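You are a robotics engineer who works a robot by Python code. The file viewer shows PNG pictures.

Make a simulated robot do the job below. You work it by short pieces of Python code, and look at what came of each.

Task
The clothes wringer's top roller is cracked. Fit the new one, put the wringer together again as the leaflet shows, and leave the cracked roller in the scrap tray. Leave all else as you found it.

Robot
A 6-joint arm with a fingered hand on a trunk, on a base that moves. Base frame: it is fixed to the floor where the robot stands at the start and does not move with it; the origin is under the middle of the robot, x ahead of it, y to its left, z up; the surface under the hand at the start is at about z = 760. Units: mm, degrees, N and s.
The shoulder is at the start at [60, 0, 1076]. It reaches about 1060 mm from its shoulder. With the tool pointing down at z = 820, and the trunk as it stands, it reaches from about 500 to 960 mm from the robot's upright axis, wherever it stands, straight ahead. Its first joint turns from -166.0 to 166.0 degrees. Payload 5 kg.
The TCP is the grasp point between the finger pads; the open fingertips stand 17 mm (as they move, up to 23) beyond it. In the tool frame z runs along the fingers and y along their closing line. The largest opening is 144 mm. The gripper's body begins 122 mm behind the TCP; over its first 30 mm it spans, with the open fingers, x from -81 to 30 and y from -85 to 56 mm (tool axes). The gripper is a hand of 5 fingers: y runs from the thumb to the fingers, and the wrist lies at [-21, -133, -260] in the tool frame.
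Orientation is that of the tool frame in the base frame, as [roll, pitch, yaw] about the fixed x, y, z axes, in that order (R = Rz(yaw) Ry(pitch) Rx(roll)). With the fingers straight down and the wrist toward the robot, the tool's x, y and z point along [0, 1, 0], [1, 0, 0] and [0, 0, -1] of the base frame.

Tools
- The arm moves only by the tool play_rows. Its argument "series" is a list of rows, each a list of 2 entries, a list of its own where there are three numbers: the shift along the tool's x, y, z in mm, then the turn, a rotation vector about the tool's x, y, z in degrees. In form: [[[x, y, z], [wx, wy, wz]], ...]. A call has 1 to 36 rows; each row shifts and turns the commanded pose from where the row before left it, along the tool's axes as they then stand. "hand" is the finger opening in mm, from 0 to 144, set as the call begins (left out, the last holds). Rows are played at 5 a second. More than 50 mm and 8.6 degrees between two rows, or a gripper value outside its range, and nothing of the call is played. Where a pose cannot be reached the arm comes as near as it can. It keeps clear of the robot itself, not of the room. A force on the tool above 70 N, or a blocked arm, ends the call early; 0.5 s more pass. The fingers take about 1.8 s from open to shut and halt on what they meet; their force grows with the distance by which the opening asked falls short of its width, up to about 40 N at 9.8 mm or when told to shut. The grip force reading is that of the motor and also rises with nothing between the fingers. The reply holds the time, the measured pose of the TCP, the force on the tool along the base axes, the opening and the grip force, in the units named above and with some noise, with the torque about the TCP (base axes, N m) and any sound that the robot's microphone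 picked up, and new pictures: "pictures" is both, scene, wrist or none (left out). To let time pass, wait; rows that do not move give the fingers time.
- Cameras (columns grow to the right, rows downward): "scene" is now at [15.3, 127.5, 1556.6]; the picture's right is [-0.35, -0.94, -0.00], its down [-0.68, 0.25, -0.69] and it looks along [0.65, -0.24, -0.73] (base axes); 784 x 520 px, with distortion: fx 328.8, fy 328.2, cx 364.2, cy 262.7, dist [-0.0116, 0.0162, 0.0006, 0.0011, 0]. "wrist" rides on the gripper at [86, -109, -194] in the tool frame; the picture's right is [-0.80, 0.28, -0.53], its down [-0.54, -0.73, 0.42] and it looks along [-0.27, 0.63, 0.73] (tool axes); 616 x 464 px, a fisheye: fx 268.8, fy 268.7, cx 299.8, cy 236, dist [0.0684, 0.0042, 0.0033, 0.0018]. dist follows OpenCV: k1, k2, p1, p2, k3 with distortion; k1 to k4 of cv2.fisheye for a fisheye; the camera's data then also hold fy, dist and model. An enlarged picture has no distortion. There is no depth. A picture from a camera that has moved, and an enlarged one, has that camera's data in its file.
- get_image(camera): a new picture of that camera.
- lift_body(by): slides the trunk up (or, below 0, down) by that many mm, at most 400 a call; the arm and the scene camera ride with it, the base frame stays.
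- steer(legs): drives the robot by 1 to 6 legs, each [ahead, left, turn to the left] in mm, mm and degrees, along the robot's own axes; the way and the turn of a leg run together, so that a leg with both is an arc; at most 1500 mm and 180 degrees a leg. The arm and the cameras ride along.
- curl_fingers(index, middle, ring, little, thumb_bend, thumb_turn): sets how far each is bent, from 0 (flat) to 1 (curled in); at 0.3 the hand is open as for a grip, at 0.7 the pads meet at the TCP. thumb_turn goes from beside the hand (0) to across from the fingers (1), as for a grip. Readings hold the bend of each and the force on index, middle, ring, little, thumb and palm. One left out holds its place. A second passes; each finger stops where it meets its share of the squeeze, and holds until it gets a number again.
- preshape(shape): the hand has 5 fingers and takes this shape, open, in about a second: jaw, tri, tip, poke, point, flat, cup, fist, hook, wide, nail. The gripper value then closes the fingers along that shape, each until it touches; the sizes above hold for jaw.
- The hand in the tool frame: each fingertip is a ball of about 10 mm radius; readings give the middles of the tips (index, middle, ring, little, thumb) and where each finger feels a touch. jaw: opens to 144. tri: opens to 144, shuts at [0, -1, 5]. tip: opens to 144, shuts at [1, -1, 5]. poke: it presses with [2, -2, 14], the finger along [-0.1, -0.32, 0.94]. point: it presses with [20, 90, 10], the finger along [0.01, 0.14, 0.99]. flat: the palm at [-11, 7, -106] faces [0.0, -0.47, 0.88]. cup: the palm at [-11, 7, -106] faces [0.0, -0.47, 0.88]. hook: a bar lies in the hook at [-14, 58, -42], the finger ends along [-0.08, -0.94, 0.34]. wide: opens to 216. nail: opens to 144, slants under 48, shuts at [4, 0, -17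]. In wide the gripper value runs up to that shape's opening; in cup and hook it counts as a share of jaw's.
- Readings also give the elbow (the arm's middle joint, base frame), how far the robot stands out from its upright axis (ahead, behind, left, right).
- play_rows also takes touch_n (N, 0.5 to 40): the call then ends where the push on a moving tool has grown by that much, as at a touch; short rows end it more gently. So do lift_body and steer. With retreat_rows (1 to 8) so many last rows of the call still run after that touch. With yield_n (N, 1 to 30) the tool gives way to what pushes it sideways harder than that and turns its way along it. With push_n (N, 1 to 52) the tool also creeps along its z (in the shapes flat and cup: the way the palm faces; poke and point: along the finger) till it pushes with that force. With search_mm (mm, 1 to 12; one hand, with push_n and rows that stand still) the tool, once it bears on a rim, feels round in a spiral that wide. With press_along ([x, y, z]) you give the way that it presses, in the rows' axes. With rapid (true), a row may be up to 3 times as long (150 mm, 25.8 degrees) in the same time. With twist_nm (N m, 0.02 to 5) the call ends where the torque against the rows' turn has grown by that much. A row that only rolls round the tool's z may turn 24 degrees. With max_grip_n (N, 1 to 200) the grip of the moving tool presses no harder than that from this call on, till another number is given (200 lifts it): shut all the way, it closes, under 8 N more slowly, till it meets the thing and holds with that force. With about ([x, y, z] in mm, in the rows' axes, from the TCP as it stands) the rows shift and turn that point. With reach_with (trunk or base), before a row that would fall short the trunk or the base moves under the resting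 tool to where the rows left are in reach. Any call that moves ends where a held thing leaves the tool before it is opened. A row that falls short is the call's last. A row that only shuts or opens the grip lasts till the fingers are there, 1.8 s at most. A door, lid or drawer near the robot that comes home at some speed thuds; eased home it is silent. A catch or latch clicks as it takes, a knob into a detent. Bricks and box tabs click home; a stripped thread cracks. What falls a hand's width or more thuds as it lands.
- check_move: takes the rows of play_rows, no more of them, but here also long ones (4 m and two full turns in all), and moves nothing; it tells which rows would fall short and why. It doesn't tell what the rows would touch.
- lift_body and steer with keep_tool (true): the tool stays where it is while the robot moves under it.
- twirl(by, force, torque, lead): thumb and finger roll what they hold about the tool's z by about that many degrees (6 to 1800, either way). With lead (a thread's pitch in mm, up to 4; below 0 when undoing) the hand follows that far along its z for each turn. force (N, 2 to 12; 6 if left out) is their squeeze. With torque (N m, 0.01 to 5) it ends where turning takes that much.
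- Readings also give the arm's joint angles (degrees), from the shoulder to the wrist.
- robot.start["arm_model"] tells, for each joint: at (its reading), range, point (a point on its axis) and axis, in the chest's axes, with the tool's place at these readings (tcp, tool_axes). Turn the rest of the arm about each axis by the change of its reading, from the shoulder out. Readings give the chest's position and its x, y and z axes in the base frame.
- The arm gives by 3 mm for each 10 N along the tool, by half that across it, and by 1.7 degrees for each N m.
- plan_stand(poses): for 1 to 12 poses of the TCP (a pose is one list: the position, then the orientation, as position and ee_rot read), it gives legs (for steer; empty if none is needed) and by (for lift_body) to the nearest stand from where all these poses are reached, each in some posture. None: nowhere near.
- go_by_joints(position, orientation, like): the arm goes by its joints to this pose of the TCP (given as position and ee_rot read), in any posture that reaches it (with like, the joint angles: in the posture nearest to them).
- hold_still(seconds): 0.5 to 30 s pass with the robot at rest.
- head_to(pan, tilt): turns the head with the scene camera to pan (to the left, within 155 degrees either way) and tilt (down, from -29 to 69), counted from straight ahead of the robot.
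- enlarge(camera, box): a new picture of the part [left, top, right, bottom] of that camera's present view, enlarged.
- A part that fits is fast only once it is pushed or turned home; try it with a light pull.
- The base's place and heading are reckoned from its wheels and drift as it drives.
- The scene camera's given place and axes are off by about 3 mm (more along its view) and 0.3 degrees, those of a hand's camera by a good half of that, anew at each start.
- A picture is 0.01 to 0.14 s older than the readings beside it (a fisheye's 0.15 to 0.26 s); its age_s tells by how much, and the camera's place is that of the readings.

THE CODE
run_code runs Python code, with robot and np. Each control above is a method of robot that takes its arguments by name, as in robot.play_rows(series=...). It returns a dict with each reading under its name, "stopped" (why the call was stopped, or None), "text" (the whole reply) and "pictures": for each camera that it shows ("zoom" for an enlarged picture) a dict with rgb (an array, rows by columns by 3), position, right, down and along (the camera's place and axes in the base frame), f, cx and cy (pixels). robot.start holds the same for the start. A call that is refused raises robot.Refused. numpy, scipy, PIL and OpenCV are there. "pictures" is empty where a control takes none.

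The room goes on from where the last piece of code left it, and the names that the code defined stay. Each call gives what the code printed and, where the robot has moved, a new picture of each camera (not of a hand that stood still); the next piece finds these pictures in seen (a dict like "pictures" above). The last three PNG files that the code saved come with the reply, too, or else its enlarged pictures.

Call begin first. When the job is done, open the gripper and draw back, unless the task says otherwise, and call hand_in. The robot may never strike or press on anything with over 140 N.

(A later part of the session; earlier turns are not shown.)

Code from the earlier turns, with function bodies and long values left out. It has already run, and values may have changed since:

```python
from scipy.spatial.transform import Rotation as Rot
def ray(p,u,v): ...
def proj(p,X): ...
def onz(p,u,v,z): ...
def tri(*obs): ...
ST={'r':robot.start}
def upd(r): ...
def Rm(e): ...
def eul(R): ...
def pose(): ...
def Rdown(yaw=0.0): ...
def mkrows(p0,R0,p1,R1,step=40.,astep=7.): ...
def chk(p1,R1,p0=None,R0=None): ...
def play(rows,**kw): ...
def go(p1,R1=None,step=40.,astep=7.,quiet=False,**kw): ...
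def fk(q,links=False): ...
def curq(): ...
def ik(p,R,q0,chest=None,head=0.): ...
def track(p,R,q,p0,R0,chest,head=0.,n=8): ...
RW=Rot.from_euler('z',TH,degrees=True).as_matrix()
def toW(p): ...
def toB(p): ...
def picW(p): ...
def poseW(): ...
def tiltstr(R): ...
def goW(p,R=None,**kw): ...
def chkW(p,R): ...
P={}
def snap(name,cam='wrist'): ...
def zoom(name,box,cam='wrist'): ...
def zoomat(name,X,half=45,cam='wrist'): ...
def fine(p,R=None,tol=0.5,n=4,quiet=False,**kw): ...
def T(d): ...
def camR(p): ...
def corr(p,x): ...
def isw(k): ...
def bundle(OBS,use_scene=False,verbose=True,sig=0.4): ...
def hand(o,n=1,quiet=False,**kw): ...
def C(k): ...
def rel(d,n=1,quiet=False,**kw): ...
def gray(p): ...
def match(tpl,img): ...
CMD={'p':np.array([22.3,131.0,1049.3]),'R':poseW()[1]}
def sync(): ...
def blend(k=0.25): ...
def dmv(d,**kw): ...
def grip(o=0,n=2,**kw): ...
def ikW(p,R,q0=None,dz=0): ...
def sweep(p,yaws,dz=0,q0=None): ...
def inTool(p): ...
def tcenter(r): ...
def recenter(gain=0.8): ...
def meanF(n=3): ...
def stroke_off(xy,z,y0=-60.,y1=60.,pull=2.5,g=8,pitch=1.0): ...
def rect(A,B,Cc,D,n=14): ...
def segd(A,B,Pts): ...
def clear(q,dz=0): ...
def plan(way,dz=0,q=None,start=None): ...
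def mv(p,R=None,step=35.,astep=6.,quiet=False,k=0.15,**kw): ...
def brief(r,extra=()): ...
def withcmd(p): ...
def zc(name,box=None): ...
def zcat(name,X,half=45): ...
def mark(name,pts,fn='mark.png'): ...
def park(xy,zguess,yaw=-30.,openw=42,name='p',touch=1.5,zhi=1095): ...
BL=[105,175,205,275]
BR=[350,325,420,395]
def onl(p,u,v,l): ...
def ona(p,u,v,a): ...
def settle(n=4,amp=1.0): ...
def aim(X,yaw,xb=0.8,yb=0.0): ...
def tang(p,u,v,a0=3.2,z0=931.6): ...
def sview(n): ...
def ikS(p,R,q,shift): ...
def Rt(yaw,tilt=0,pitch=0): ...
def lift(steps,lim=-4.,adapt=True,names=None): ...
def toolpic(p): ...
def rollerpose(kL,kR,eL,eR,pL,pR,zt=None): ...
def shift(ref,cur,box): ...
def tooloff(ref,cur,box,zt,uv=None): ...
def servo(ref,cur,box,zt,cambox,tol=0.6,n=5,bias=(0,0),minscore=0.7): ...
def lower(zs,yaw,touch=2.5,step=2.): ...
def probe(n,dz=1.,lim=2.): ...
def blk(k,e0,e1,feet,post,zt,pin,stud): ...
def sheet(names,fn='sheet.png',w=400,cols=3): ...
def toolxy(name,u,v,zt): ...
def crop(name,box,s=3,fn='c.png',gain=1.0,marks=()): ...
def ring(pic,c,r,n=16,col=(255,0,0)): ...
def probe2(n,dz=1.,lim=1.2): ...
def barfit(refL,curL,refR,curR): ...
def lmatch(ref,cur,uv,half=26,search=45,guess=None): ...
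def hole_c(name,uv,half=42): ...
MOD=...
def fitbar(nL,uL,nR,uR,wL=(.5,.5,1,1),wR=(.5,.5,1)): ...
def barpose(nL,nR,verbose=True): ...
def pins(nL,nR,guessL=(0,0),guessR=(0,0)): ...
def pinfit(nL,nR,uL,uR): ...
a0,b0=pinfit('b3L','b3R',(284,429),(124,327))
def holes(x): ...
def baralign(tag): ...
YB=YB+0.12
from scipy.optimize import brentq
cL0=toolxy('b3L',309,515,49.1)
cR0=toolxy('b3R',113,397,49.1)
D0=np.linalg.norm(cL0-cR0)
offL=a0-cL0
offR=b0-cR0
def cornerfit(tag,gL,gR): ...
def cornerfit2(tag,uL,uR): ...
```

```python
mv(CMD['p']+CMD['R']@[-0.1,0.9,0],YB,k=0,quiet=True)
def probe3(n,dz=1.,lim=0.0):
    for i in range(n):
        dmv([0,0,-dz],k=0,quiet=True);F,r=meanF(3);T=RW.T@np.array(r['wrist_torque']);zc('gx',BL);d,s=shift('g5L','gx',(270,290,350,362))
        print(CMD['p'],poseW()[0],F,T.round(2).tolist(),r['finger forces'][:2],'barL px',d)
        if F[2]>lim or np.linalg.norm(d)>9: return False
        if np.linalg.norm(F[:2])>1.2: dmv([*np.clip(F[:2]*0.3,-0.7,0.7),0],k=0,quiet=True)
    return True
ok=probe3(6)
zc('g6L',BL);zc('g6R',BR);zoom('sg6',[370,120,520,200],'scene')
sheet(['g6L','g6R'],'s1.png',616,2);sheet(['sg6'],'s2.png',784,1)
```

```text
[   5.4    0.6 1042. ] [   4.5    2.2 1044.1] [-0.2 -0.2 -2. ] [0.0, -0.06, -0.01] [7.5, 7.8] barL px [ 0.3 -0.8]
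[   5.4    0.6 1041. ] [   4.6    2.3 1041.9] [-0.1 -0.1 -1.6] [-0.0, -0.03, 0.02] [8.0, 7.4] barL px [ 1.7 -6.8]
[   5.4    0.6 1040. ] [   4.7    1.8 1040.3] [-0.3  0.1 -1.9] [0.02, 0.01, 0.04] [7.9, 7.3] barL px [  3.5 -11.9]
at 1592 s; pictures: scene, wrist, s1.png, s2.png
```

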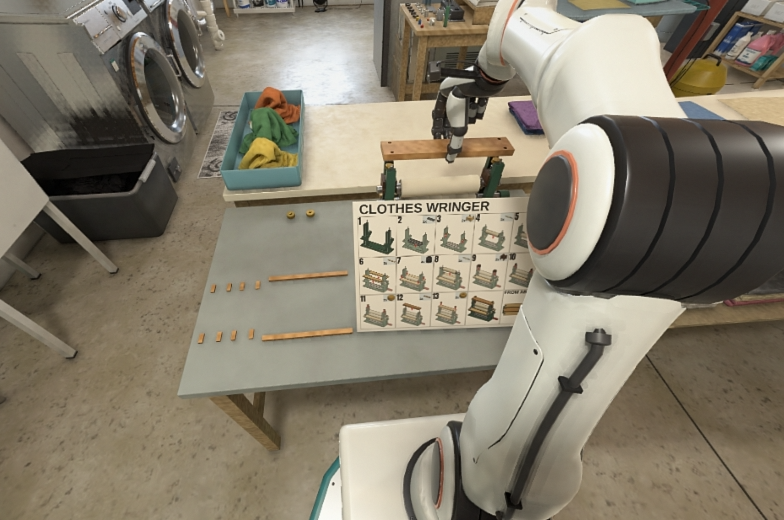

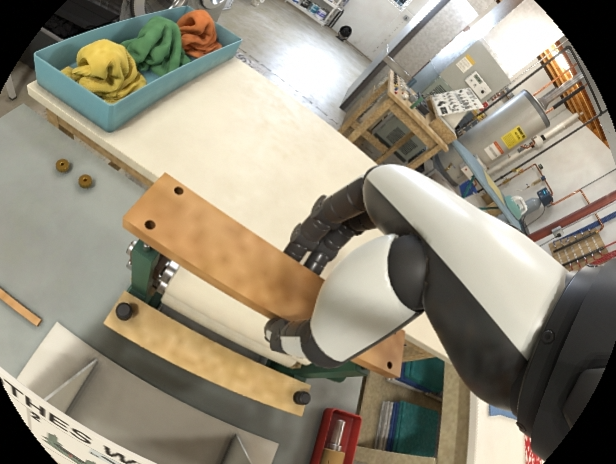

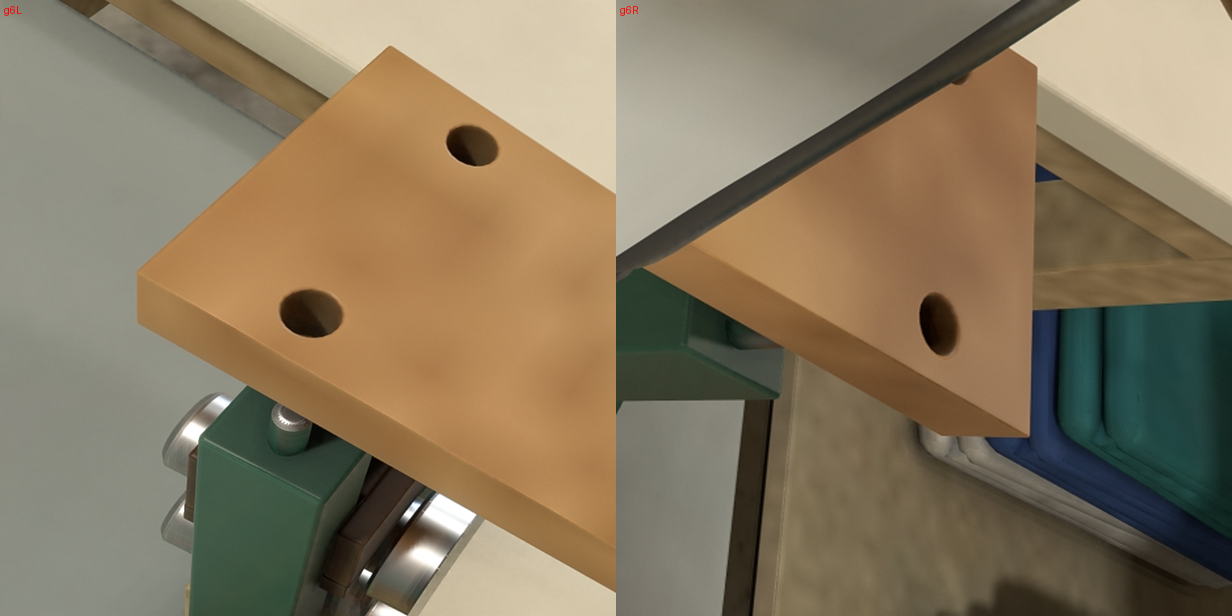

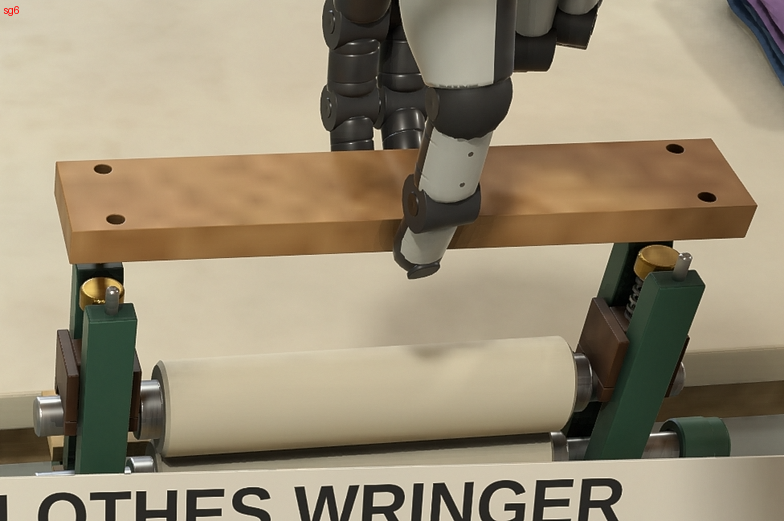

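```python
h1,_=hole_c('g6L',(311,313));h2,_=hole_c('g6L',(472,145));h3,_=hole_c('g6R',(323,324))
x6=fitbar('g6L',[(138,272),(390,46),h1,h2],'g6R',[(413,436),(421,68),h3])
uL,s1=lmatch('b3L','g6L',(309,515),half=22,search=10,guess=(318,500));print(uL,s1)
uR=(165,400)
f=lambda z: np.linalg.norm(toolxy('g6L',*uL,z)-toolxy('g6R',*uR,z))-D0
z=brentq(f,-20,90);a,b=toolxy('g6L',*uL,z)+offL,toolxy('g6R',*uR,z)+offR
R6=Rot.from_rotvec(np.radians(x6[3:])).as_matrix()
print('pins',a,b,'pinL direct',toolxy('g6L',288,416,a[2]))
print('hole bottoms',x6[:3]+R6@(MOD['L'][2]+[0,0,15]),x6[:3]+R6@(MOD['R'][2]+[0,0,15]))
crop('g6L',(180,370,380,530),4,'c.png',1.3,[uL,(288,416)]);crop('g6R',(40,270,240,430),4,'c2.png',1.5,[uR])
```

```text
g6L t [-0.22, 0.21, -2.61] rot [-0.06, 0.51, 0.2] res [-0.8 -0.2 -0.2 -0.2  0.6 -0.2  0.1  0.5  0.4  0.3  0.3 -1.3 -0.4  0.4]
[319.3 502.5] 0.879057765007019
pins [128.3 -21.1  28. ] [-131.1  -19.3   28. ] pinL direct [128.6 -22.   28. ]
hole bottoms [129.7 -19.3  11.3] [-129.7  -20.2   13.6]
at 1592 s; pictures: c.png, c2.png
```

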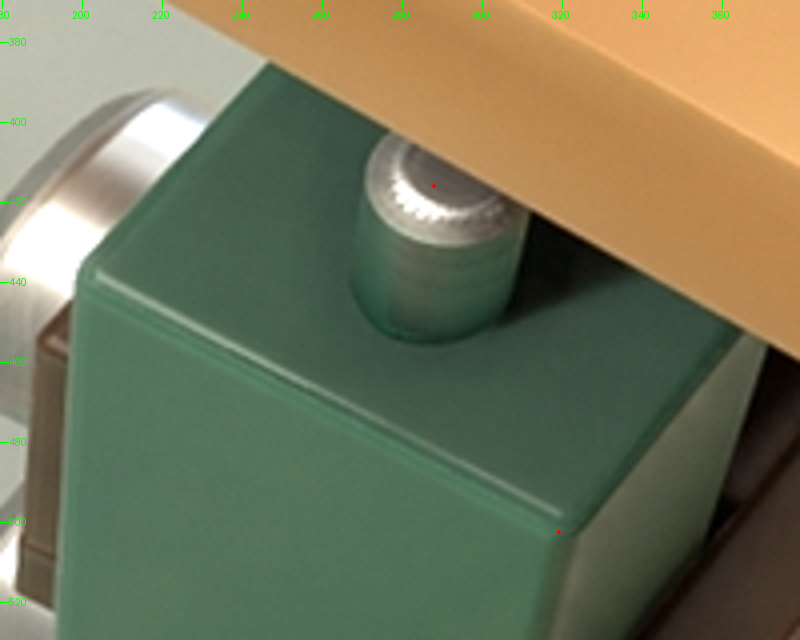

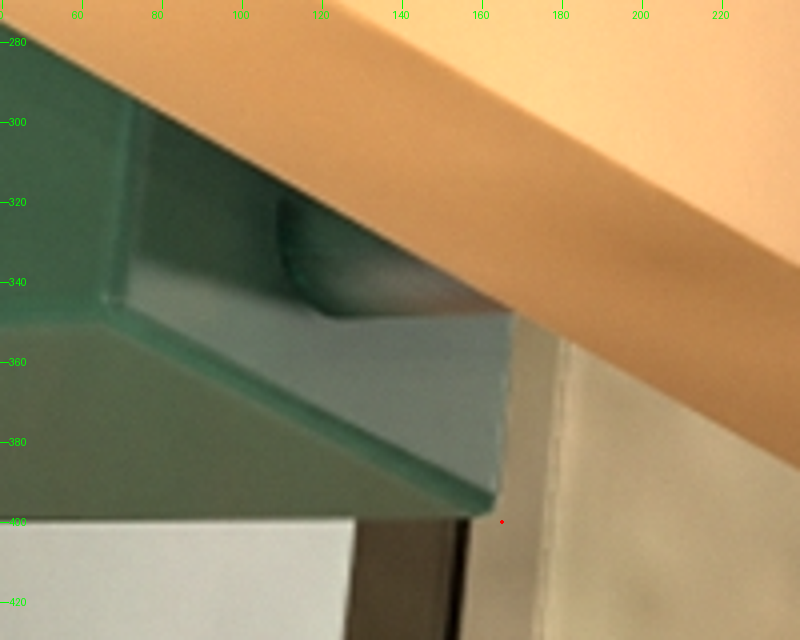

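```python
YB=YB+0.45
mv(CMD['p']+CMD['R']@[-1.4,-0.5,0]+[0,0,0.5],YB,k=0,quiet=True);F,r=meanF(3);print(F,r['wrist_torque'],poseW()[0])
def barstate(tag,gL,gR,gpL,gpR):
    zc(tag+'L',BL);zc(tag+'R',BR)
    dL,_=shift('g6L',tag+'L',(270,275,355,350));dR,_=shift('g6R',tag+'R',(290,280,360,365))
    h1,_=hole_c(tag+'L',np.array([311,313])+dL);h2,_=hole_c(tag+'L',np.array([472,145])+dL);h3,_=hole_c(tag+'R',np.array([323,324])+dR)
    c1,_=lmatch('g6L',tag+'L',(138,272),half=16,search=8,guess=np.array([138,272])+dL);c2,_=lmatch('g6L',tag+'L',(390,46),half=16,search=8,guess=np.array([390,46])+dL)
    c3,_=lmatch('g6R',tag+'R',(413,436),half=16,search=8,guess=np.array([413,436])+dR);c4,_=lmatch('g6R',tag+'R',(421,68),half=14,search=8,guess=np.array([421,68])+dR)
    x=fitbar(tag+'L',[c1,c2,h1,h2],tag+'R',[c3,c4,h3])
    uL,s1=lmatch('g6L',tag+'L',(319.3,502.5),half=22,search=25,guess=gpL);uR,s2=lmatch('g6R',tag+'R',(164,399.5),half=16,search=25,guess=gpR)
    f=lambda z: np.linalg.norm(toolxy(tag+'L',*uL,z)-toolxy(tag+'R',*uR,z))-D0
    z=brentq(f,-20,90);a,b=toolxy(tag+'L',*uL,z)+offL,toolxy(tag+'R',*uR,z)+offR
    R_=Rot.from_rotvec(np.radians(x[3:])).as_matrix()
    print('  posts',uL,uR,round(s1,2),round(s2,2),'pin-holebottom',a-(x[:3]+R_@(MOD['L'][2]+[0,0,15])),b-(x[:3]+R_@(MOD['R'][2]+[0,0,15])))
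    return uL,uR
uL,uR=barstate('g7',None,None,(319,502),(164,400))
sheet(['g7L','g7R'],'s1.png',616,2)
```

```text
[ 0.4  0.  -1.9] [0.01, -0.02, 0.02] [   3.8    0.3 1041.4]
g7L t [-0.33, 0.21, -2.6] rot [0.0, 0.34, -0.16] res [-0.9 -0.2 -0.2 -0.2  0.5 -0.2  0.2  0.5  0.5  0.4  0.3 -1.3 -0.5  0.3]
  posts [313.3 495.9] [160.9 401.3] 0.97 0.88 pin-holebottom [ 0.2 -0.6 15.8] [ 0.2 -0.6 14.3]
at 1593 s; pictures: scene, wrist, s1.png
```

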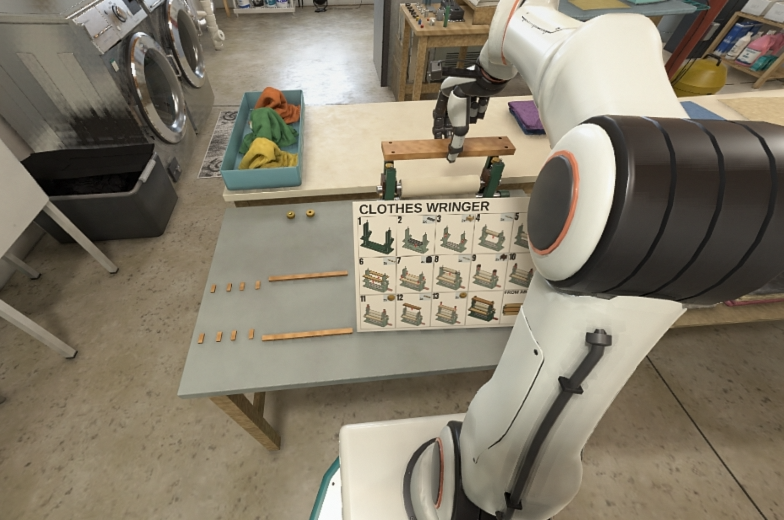

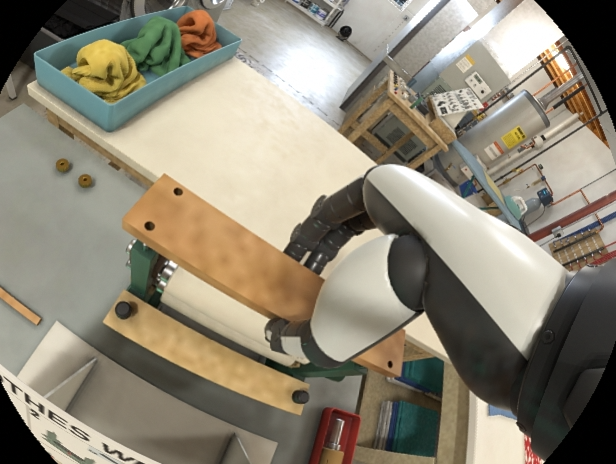

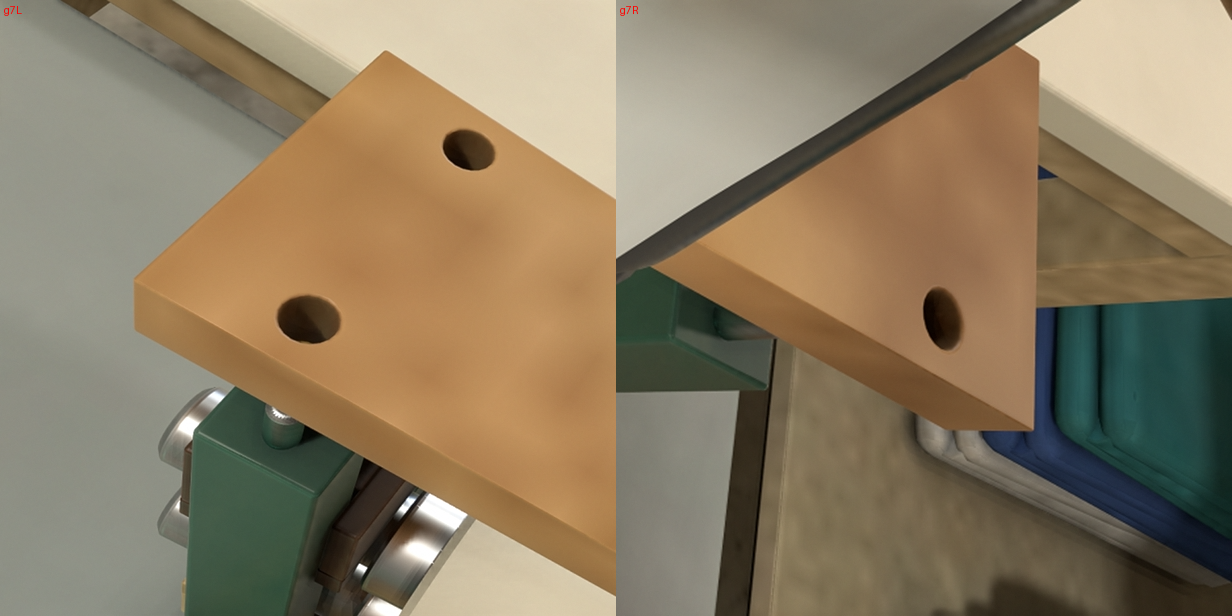

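```python
cornerfit2('g7',(313.3,495.9),(151,390.5))
def probe3(n,dz=1.,lim=0.0,ref='g7L',dmax=9):
    for i in range(n):
        dmv([0,0,-dz],k=0,quiet=True);F,r=meanF(3);T=RW.T@np.array(r['wrist_torque']);zc('gx',BL);d,s=shift(ref,'gx',(270,285,350,355))
        print(CMD['p'],poseW()[0],F,T.round(2).tolist(),r['finger forces'][:2],'barL px',d)
        if F[2]>lim or np.linalg.norm(d)>dmax: return False
        if np.linalg.norm(F[:2])>1.2: dmv([*np.clip(F[:2]*0.3,-0.7,0.7),0],k=0,quiet=True)
    return True
ok=probe3(5)
if ok: ok=probe3(4,dz=2)
zc('g8L',BL);zc('g8R',BR);zoom('sg8',[370,120,520,200],'scene')
sheet(['g8L','g8R'],'s1.png',616,2);sheet(['sg8'],'s2.png',784,1)
```

```text
pin-hole [ 0.5 -0.  32.5] [ 0.5  0.9 31.6]
[   4.9   -0.8 1039.5] [   3.4   -0.4 1041. ] [-0.3  2.3 -1.2] [0.01, 0.0, 0.06] [7.5, 7.6] barL px [-2.1  2.1]
[   4.8   -0.1 1038.5] [   3.4   -0.3 1039.3] [ 0.1  0.2 -1.8] [0.05, -0.02, 0.02] [7.7, 7.5] barL px [0.5 0.8]
[   4.8   -0.1 1037.5] [   3.7    0.6 1038.5] [ 0.   0.2 -2.1] [0.01, 0.01, -0.04] [7.7, 7.5] barL px [0.3 0.8]
[   4.8   -0.1 1036.5] [   5.    -0.2 1037.2] [ 0.   2.3 -1.3] [0.02, 0.01, 0.04] [7.6, 7.4] barL px [-1.8  0.4]
[   4.8    0.6 1035.5] [   3.3    0.5 1036.3] [-0.1 -0.4 -1.8] [0.01, -0.01, 0.0] [7.7, 7.4] barL px [0.2 0.1]
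[   4.8    0.6 1033.5] [   4.7    0.2 1033.6] [ 0.4  0.1 -1.4] [0.01, 0.03, 0.0] [7.7, 7.3] barL px [0.1 0.2]
[   4.8    0.6 1031.5] [   4.8    0.4 1032.2] [ 0.1  0.2 -1.7] [-0.01, -0.01, -0.05] [7.6, 7.4] barL px [0.2 0.2]
[   4.8    0.6 1029.5] [   5.2    1.  1028.9] [-0.1  0.1 -2. ] [0.01, 0.0, -0.04] [7.6, 7.3] barL px [0.2 0.2]
[   4.8    0.6 1027.5] [   5.1    1.2 1027.1] [ 0.   0.1 -1.9] [0.01, 0.02, -0.01] [7.6, 7.3] barL px [0.2 0.1]
at 1606 s; pictures: scene, wrist, s1.png, s2.png
```

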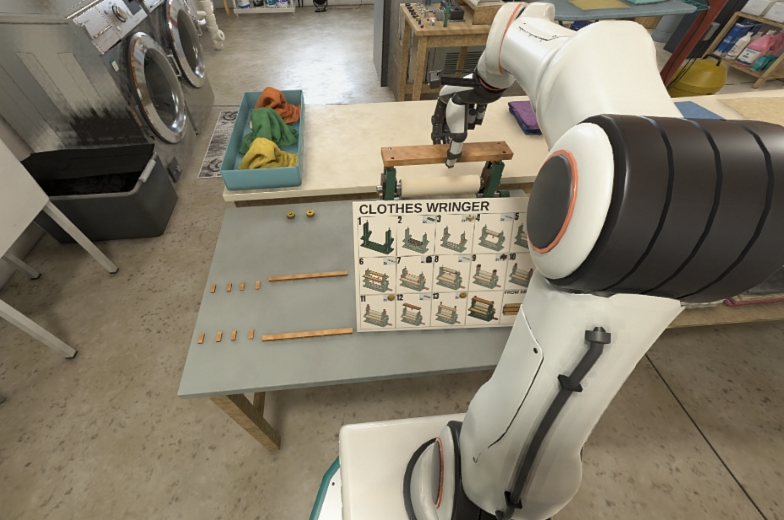

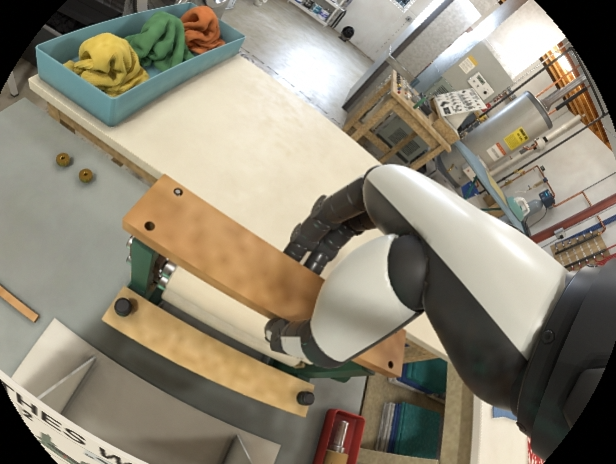

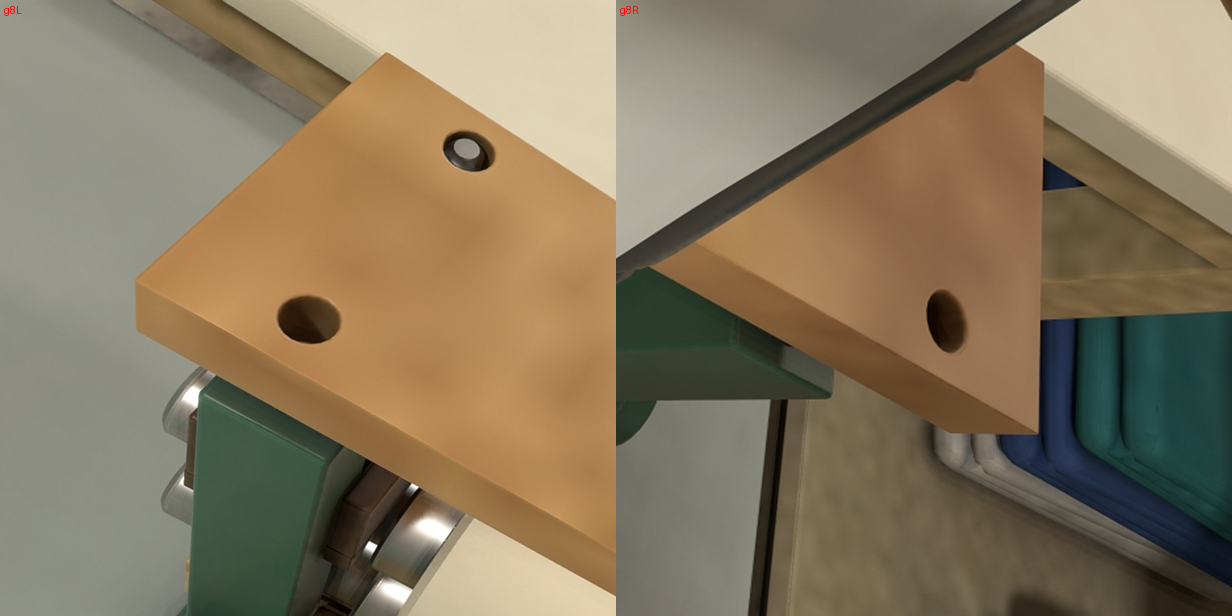

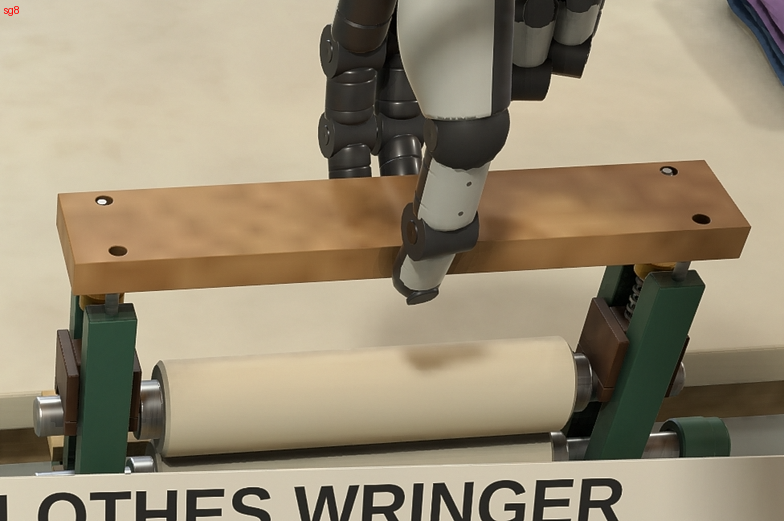

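```python
ok=probe3(5,dz=1,dmax=14)
if ok: ok=probe3(3,dz=2,dmax=14)
if ok: ok=probe3(6,dz=1,lim=2.0,dmax=14)
zc('g9L',BL);zc('g9R',BR);zoom('sg9',[370,120,520,200],'scene')
sheet(['g9L','g9R','b2L','b2R'],'s1.png',616,2);sheet(['sg9','sb2'],'s2.png',784,1)
```

```text
[   4.8    0.6 1026.5] [   4.     0.7 1027.7] [ 0.2  0.2 -1.9] [0.01, 0.02, -0.03] [7.7, 7.4] barL px [ 0.7 -1. ]
[   4.8    0.6 1025.5] [   5.     1.2 1025. ] [ 0.1  0.1 -2. ] [0.02, 0.04, -0.03] [7.7, 7.8] barL px [0.3 2.4]
[   4.8    0.6 1024.5] [   5.     1.2 1025. ] [ 0.5 -0.1 -1.6] [0.0, -0.01, -0.03] [7.7, 7.9] barL px [0.2 2.4]
[   4.8    0.6 1023.5] [   4.3    0.8 1023.8] [ 0.8 -0.2 -1.6] [0.01, 0.0, -0.05] [8.1, 7.7] barL px [ 3.  -2.4]
[   4.8    0.6 1022.5] [   4.1    1.  1022.7] [ 0.7 -0.4 -1.7] [-0.01, -0.01, -0.03] [7.8, 7.7] barL px [ 1.8 -0.1]
[   4.8    0.6 1020.5] [   6.1    0.6 1019.5] [-0.3  1.7 -1.6] [-0.03, -0.02, -0.03] [7.6, 7.7] barL px [-0.   2.2]
[   4.8    1.1 1018.5] [   6.9    0.2 1019.5] [ 0.2  0.2 -2. ] [-0.04, 0.03, 0.0] [7.7, 7.5] barL px [0.6 0.1]
[   4.8    1.1 1016.5] [   4.4    1.8 1015.9] [-0.1 -0.  -2.1] [-0.0, -0.03, 0.02] [7.7, 7.5] barL px [0.6 0.1]
[   4.8    1.1 1015.5] [   5.     1.1 1016. ] [ 0.2  1.  -1.7] [0.01, -0.01, 0.02] [7.8, 7.5] barL px [ 0.2 -0.7]
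[   4.8    1.1 1014.5] [   5.8    0.6 1014.6] [ 0.1  0.7 -1.6] [0.0, -0.01, -0.01] [7.7, 7.2] barL px [ 0.5 -2.7]
[   4.8    1.1 1013.5] [   5.4    2.  1013. ] [-0.2  0.1 -1.4] [0.01, 0.02, -0.04] [7.7, 7.6] barL px [0.1 1.8]
[   4.8    1.1 1012.5] [   3.4    3.  1013.4] [ 0.4 -1.1  1.7] [-0.01, -0.01, -0.07] [7.7, 8.2] barL px [0.7 5. ]
[   4.8    1.1 1011.5] [   3.     2.8 1013.3] [1.8 0.5 3.9] [0.0, -0.01, -0.03] [8.3, 8.7] barL px [0.9 2.7]
at 1622 s; pictures: scene, wrist, s1.png, s2.png
```

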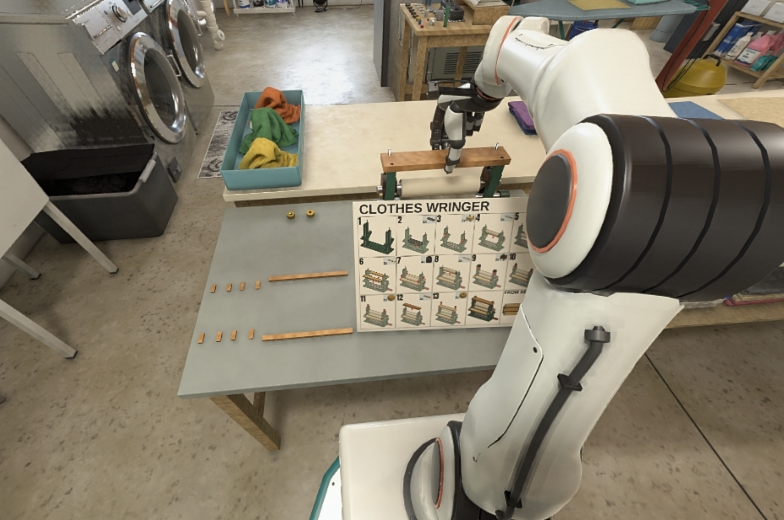

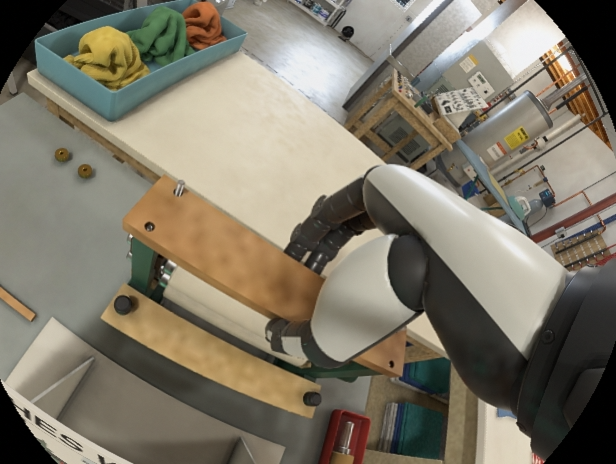

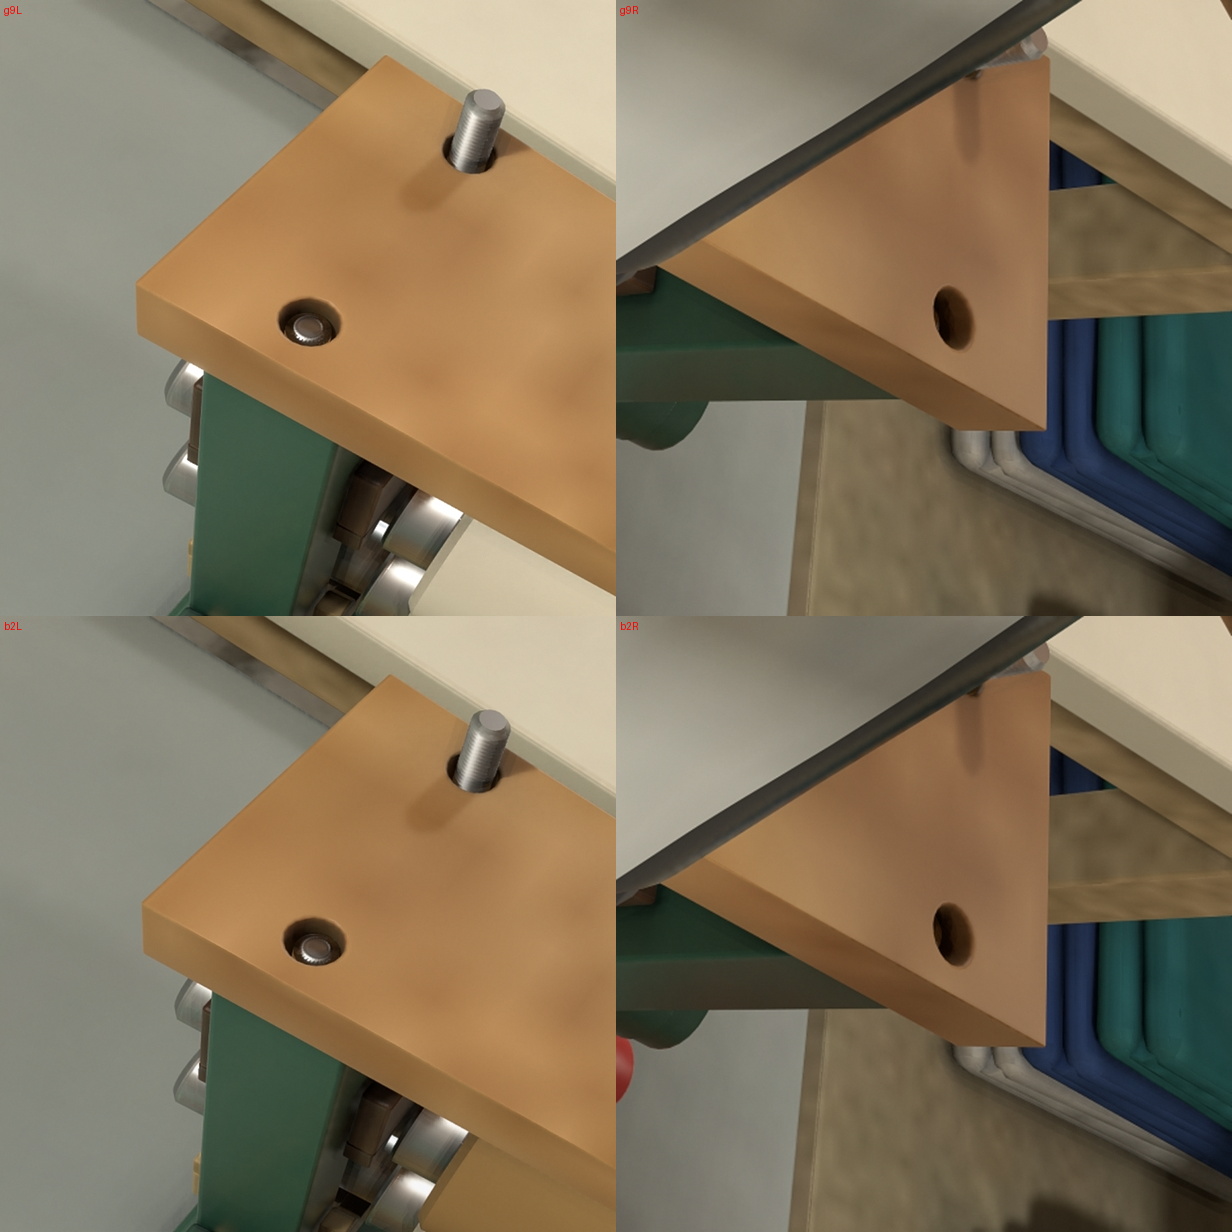

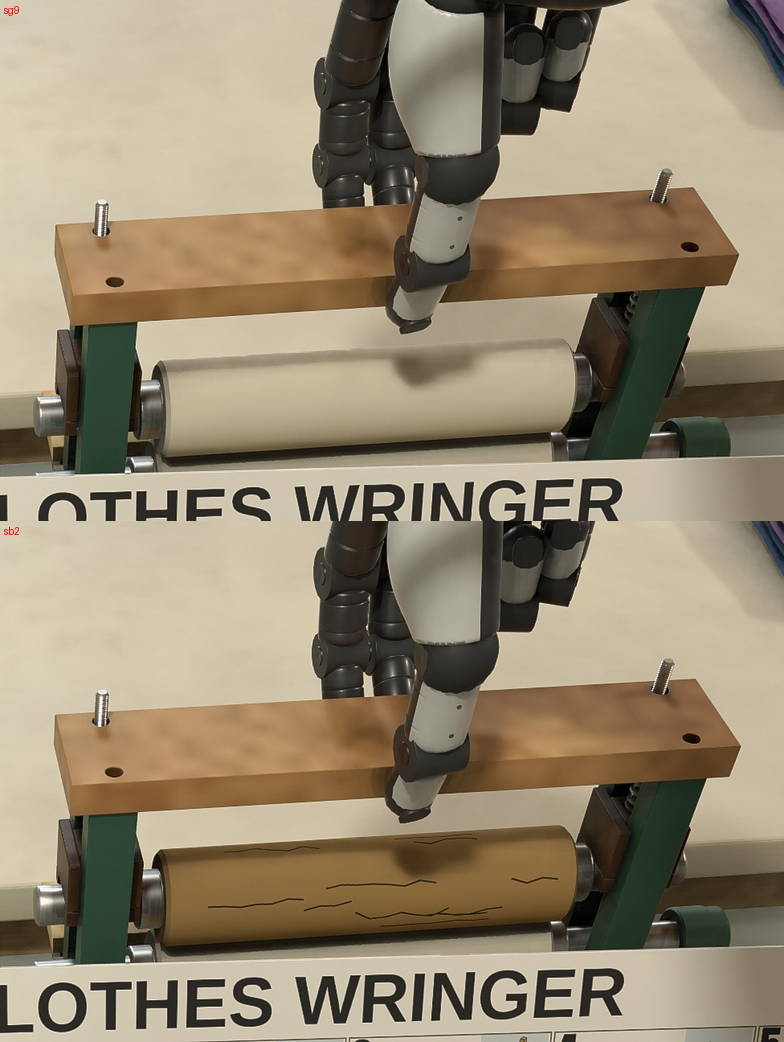

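```python
dmv([0.3,0,1.0],k=0,quiet=True)
hand(62,2);hand(84,2)
r=mv([*CMD['p'][:2],1045],step=8,k=0,touch_n=4)
r=mv([4,1,1085],step=20,quiet=True)
zoom('sg10',[370,120,520,200],'scene')
r=mv([20,330,1080],-30,quiet=True)
r=upd(robot.preshape(shape='tip'));hand(44,2,max_grip_n=8)
print([k for k in P if k[0] in 'nr'])
sheet(['sg10'],'s2.png',784,1)
sheet([k for k in P if k[0] in 'nr' and k[1:].isdigit()][:20],'s1.png',300,4)
```

```text
t=1625 W=[   3.2    2.9 1013.4] yaw=0.8 z=(-0.002,-0.000) F=[-0.3 -0.4  0.2] T=[-0.01, -0.01, -0.01] open=61.3 ff=[0.0, 0.1, 0.0, 0.1, 0.0, 0.0] | mean force: [0.15, -0.11, 0.34] | fingertips: [[13.3, 40.8, 6.6], [-11.8, 41.3, 6.2], [-35.4, -8.6, -80.6], [-51.5, -11.6, -90.3], [0.0, -43.4, 4.8]]
t=1626 W=[   3.2    2.9 1013.4] yaw=0.8 z=(-0.002,-0.000) F=[-0.6 -0.3 -0.3] T=[0.02, 0.0, 0.01] open=80.7 ff=[0.0, 0.0, 0.0, 0.1, 0.0, 0.0] | mean force: [0.14, -0.16, 0.29] | fingertips: [[12.8, 50.9, 6.1], [-11.9, 52.3, 4.6], [-35.5, -10.1, -78.1], [-52.0, -11.9, -87.4], [-0.4, -53.0, 5.4]]
t=1628 W=[   4.4    1.2 1045.7] yaw=0.8 z=(0.000,0.000) F=[-0.7  0.1 -0.6] T=[-0.06, 0.01, 0.04] open=80.8 ff=[0.1, 0.0, 0.1, 0.0, 0.1, 0.0]
t=1635 W=[  21.3  327.4 1080.8] yaw=-30.0 z=(-0.007,-0.002) F=[-0.6 -0.2 -0.2] T=[-0.05, 0.02, -0.02] open=45.6 ff=[0.1, 0.0, 0.0, 0.1, 0.0, 0.0] | mean force: [0.09, 0.1, 0.06] | fingertips: [[0.7, 32.5, 4.9], [-13.1, -6.0, -67.3], [-34.4, -10.1, -78.4], [-51.2, -11.6, -88.6], [0.0, -34.3, 3.8]]
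['n1', 'n2', 'n3', 'n4', 'n5', 'n6', 'n7', 'n8', 'n9', 'n10', 'n11', 'n12', 'n13', 'n14', 'r1', 'r2', 'r3', 'r4', 'r5', 'r6', 'n20', 'n21']
at 1635 s; pictures: scene, wrist, s2.png, s1.png
```

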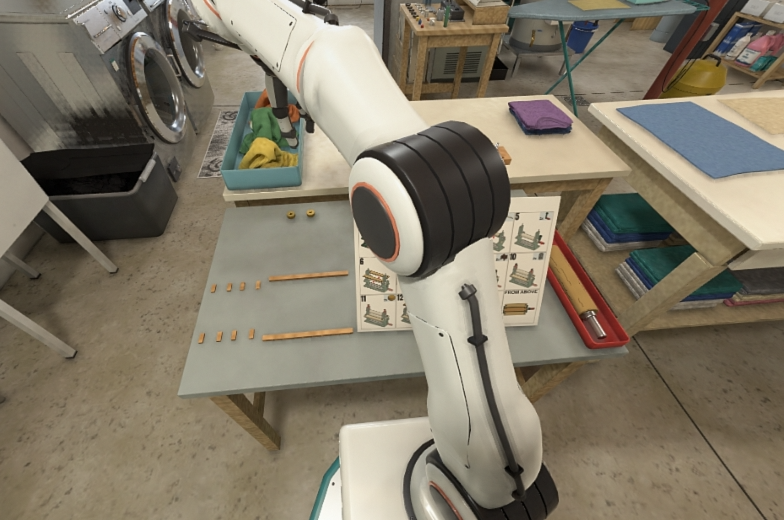

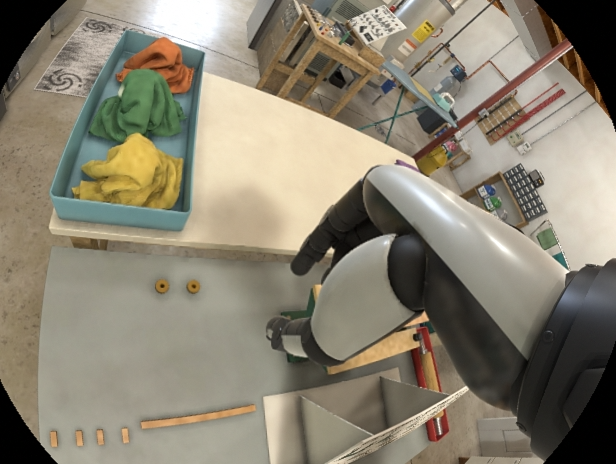

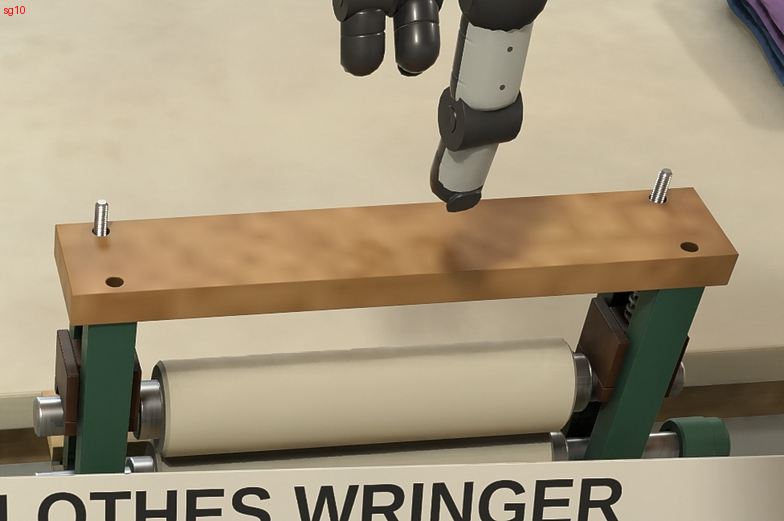

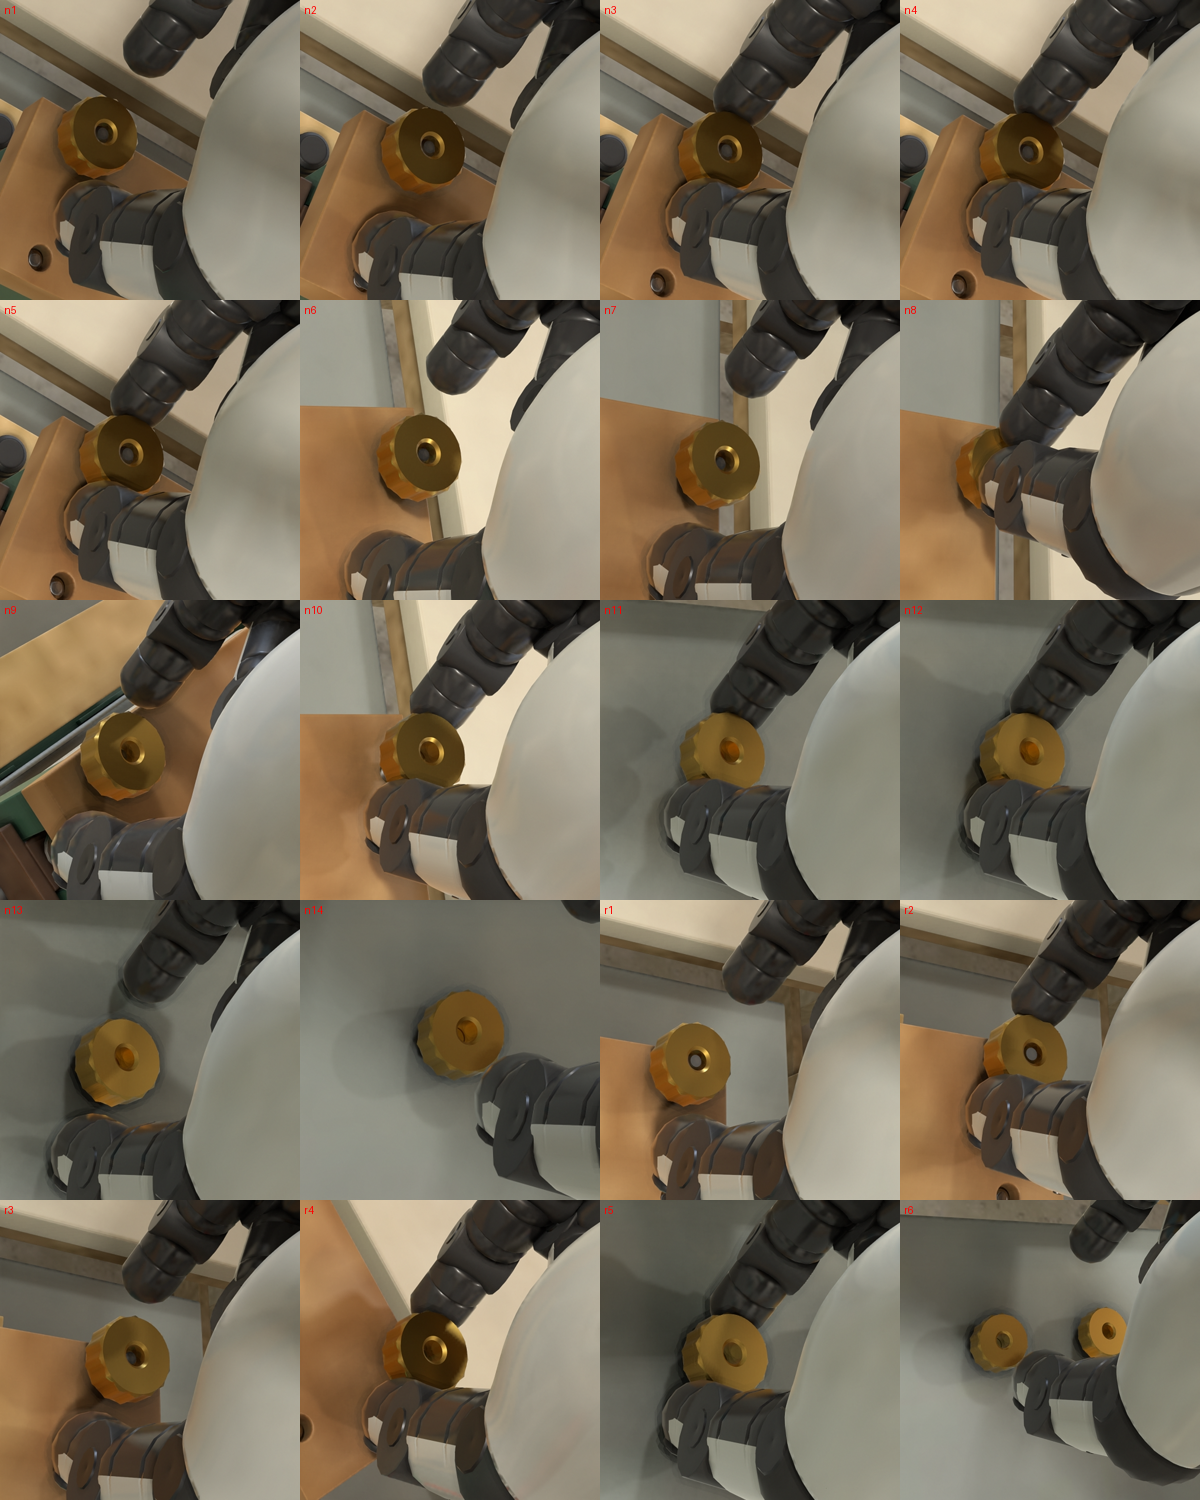

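```python
plan([((110,351,900),-30),((110,351,778),-30)])
r=mv([110,351,1000],-30,quiet=True)
r=mv([110,351,850],-30,quiet=True)
r=mv([110,351,805],-30,step=15,quiet=True);settle()
zc('m1');sheet(['m1','n13'],'s1.png',616,2)
```

```text
[110. 351. 900.] yaw=-30.0 [-25.9  43.1  59.  -54.7  70.9  49.6] err 0.0 minJ6 71 {'leaf': (135, 'fore2'), 'wr': (111, 'palm'), 'bin': (121, 'palm')}
[110. 351. 778.] yaw=-30.0 [-25.9  48.9  66.6 -56.4  58.1  63.7] err 0.0 minJ6 58 {'leaf': (73, 'fore2'), 'wr': (120, 'palm'), 'bin': (92, 'palm')}
  settle [ 0.8  0.6 -1.1] [-0.2, -0.3, -0.1]
at 1641 s; pictures: scene, wrist, s1.png
```

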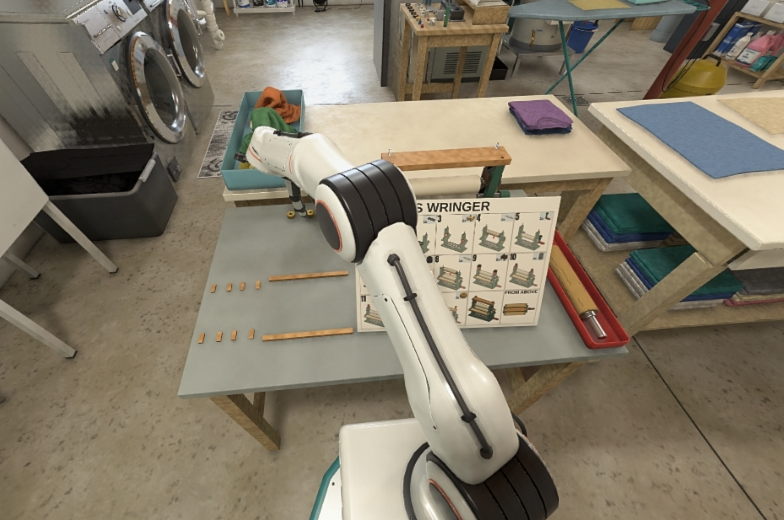

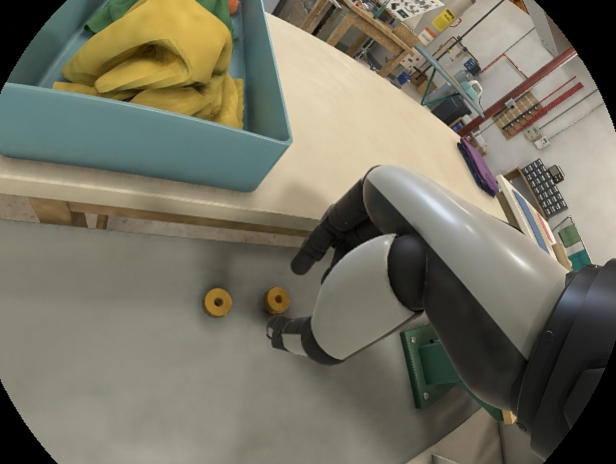

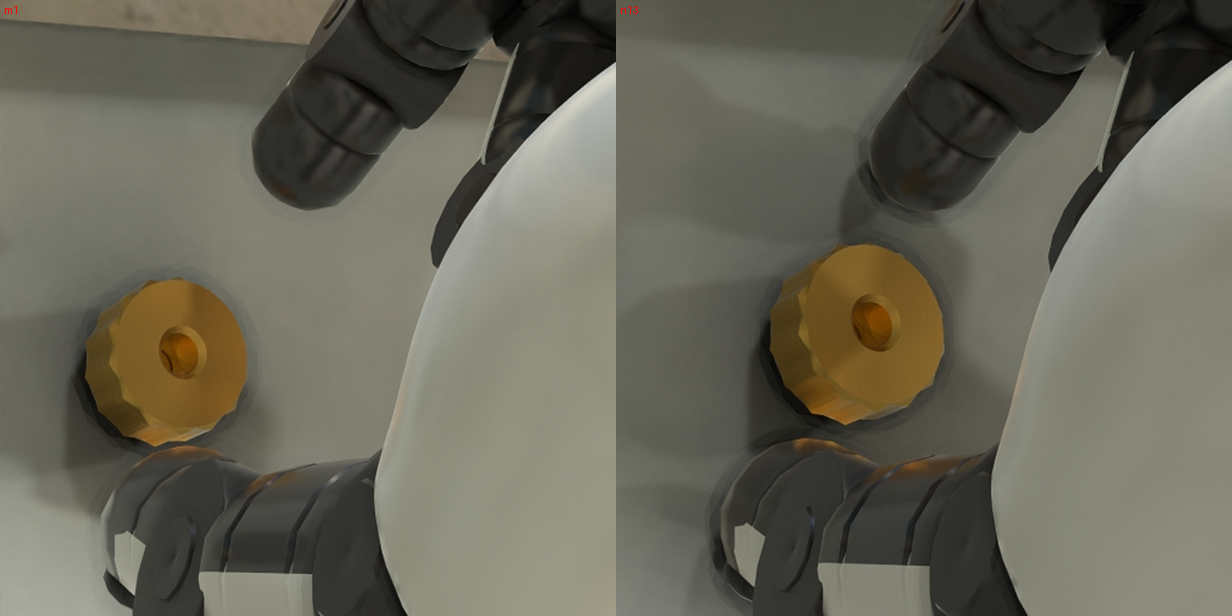

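```python
X=onz(P['m1'],183,352,777);xy=aim(X,-30,0.5,-1.0);print(X,xy)
r=mv([*xy,786],-30,step=8,quiet=True,k=0)
r=mv([*xy,778],-30,step=1.5,k=0,touch_n=1.5);F,r=meanF(3);print(F,CMD['p'])
zc('m2');d,s=shift('n13','m2',(175,240,335,410));print(d,s,np.array([261,322])+d)
sheet(['m2','n13','n12','n10'],'s1.png',616,2)
```

```text
[110.8 350.9 777. ] [111.4 350. ]
t=1644 W=[110.9 349.7 778.5] yaw=-30.0 z=(0.000,0.004) F=[-0.3  0.2  2.2] T=[-0.02, 0.01, 0.02] open=45.0 ff=[0.5, 0.0, 0.0, 0.1, 0.2, 0.0] STOP:stopped in row 6: the force on the tool changed by as much as was asked; the commanded pose now lies on the ro | touch: [[4.1, 34.1, 17.5], None, None, None, None]
[0.2 0.4 1. ] [111.4 350.  778.5]
[-3.9 -3.9] 0.9598851799964905 [257.1 318.1]
at 1646 s; pictures: scene, wrist, s1.png
```

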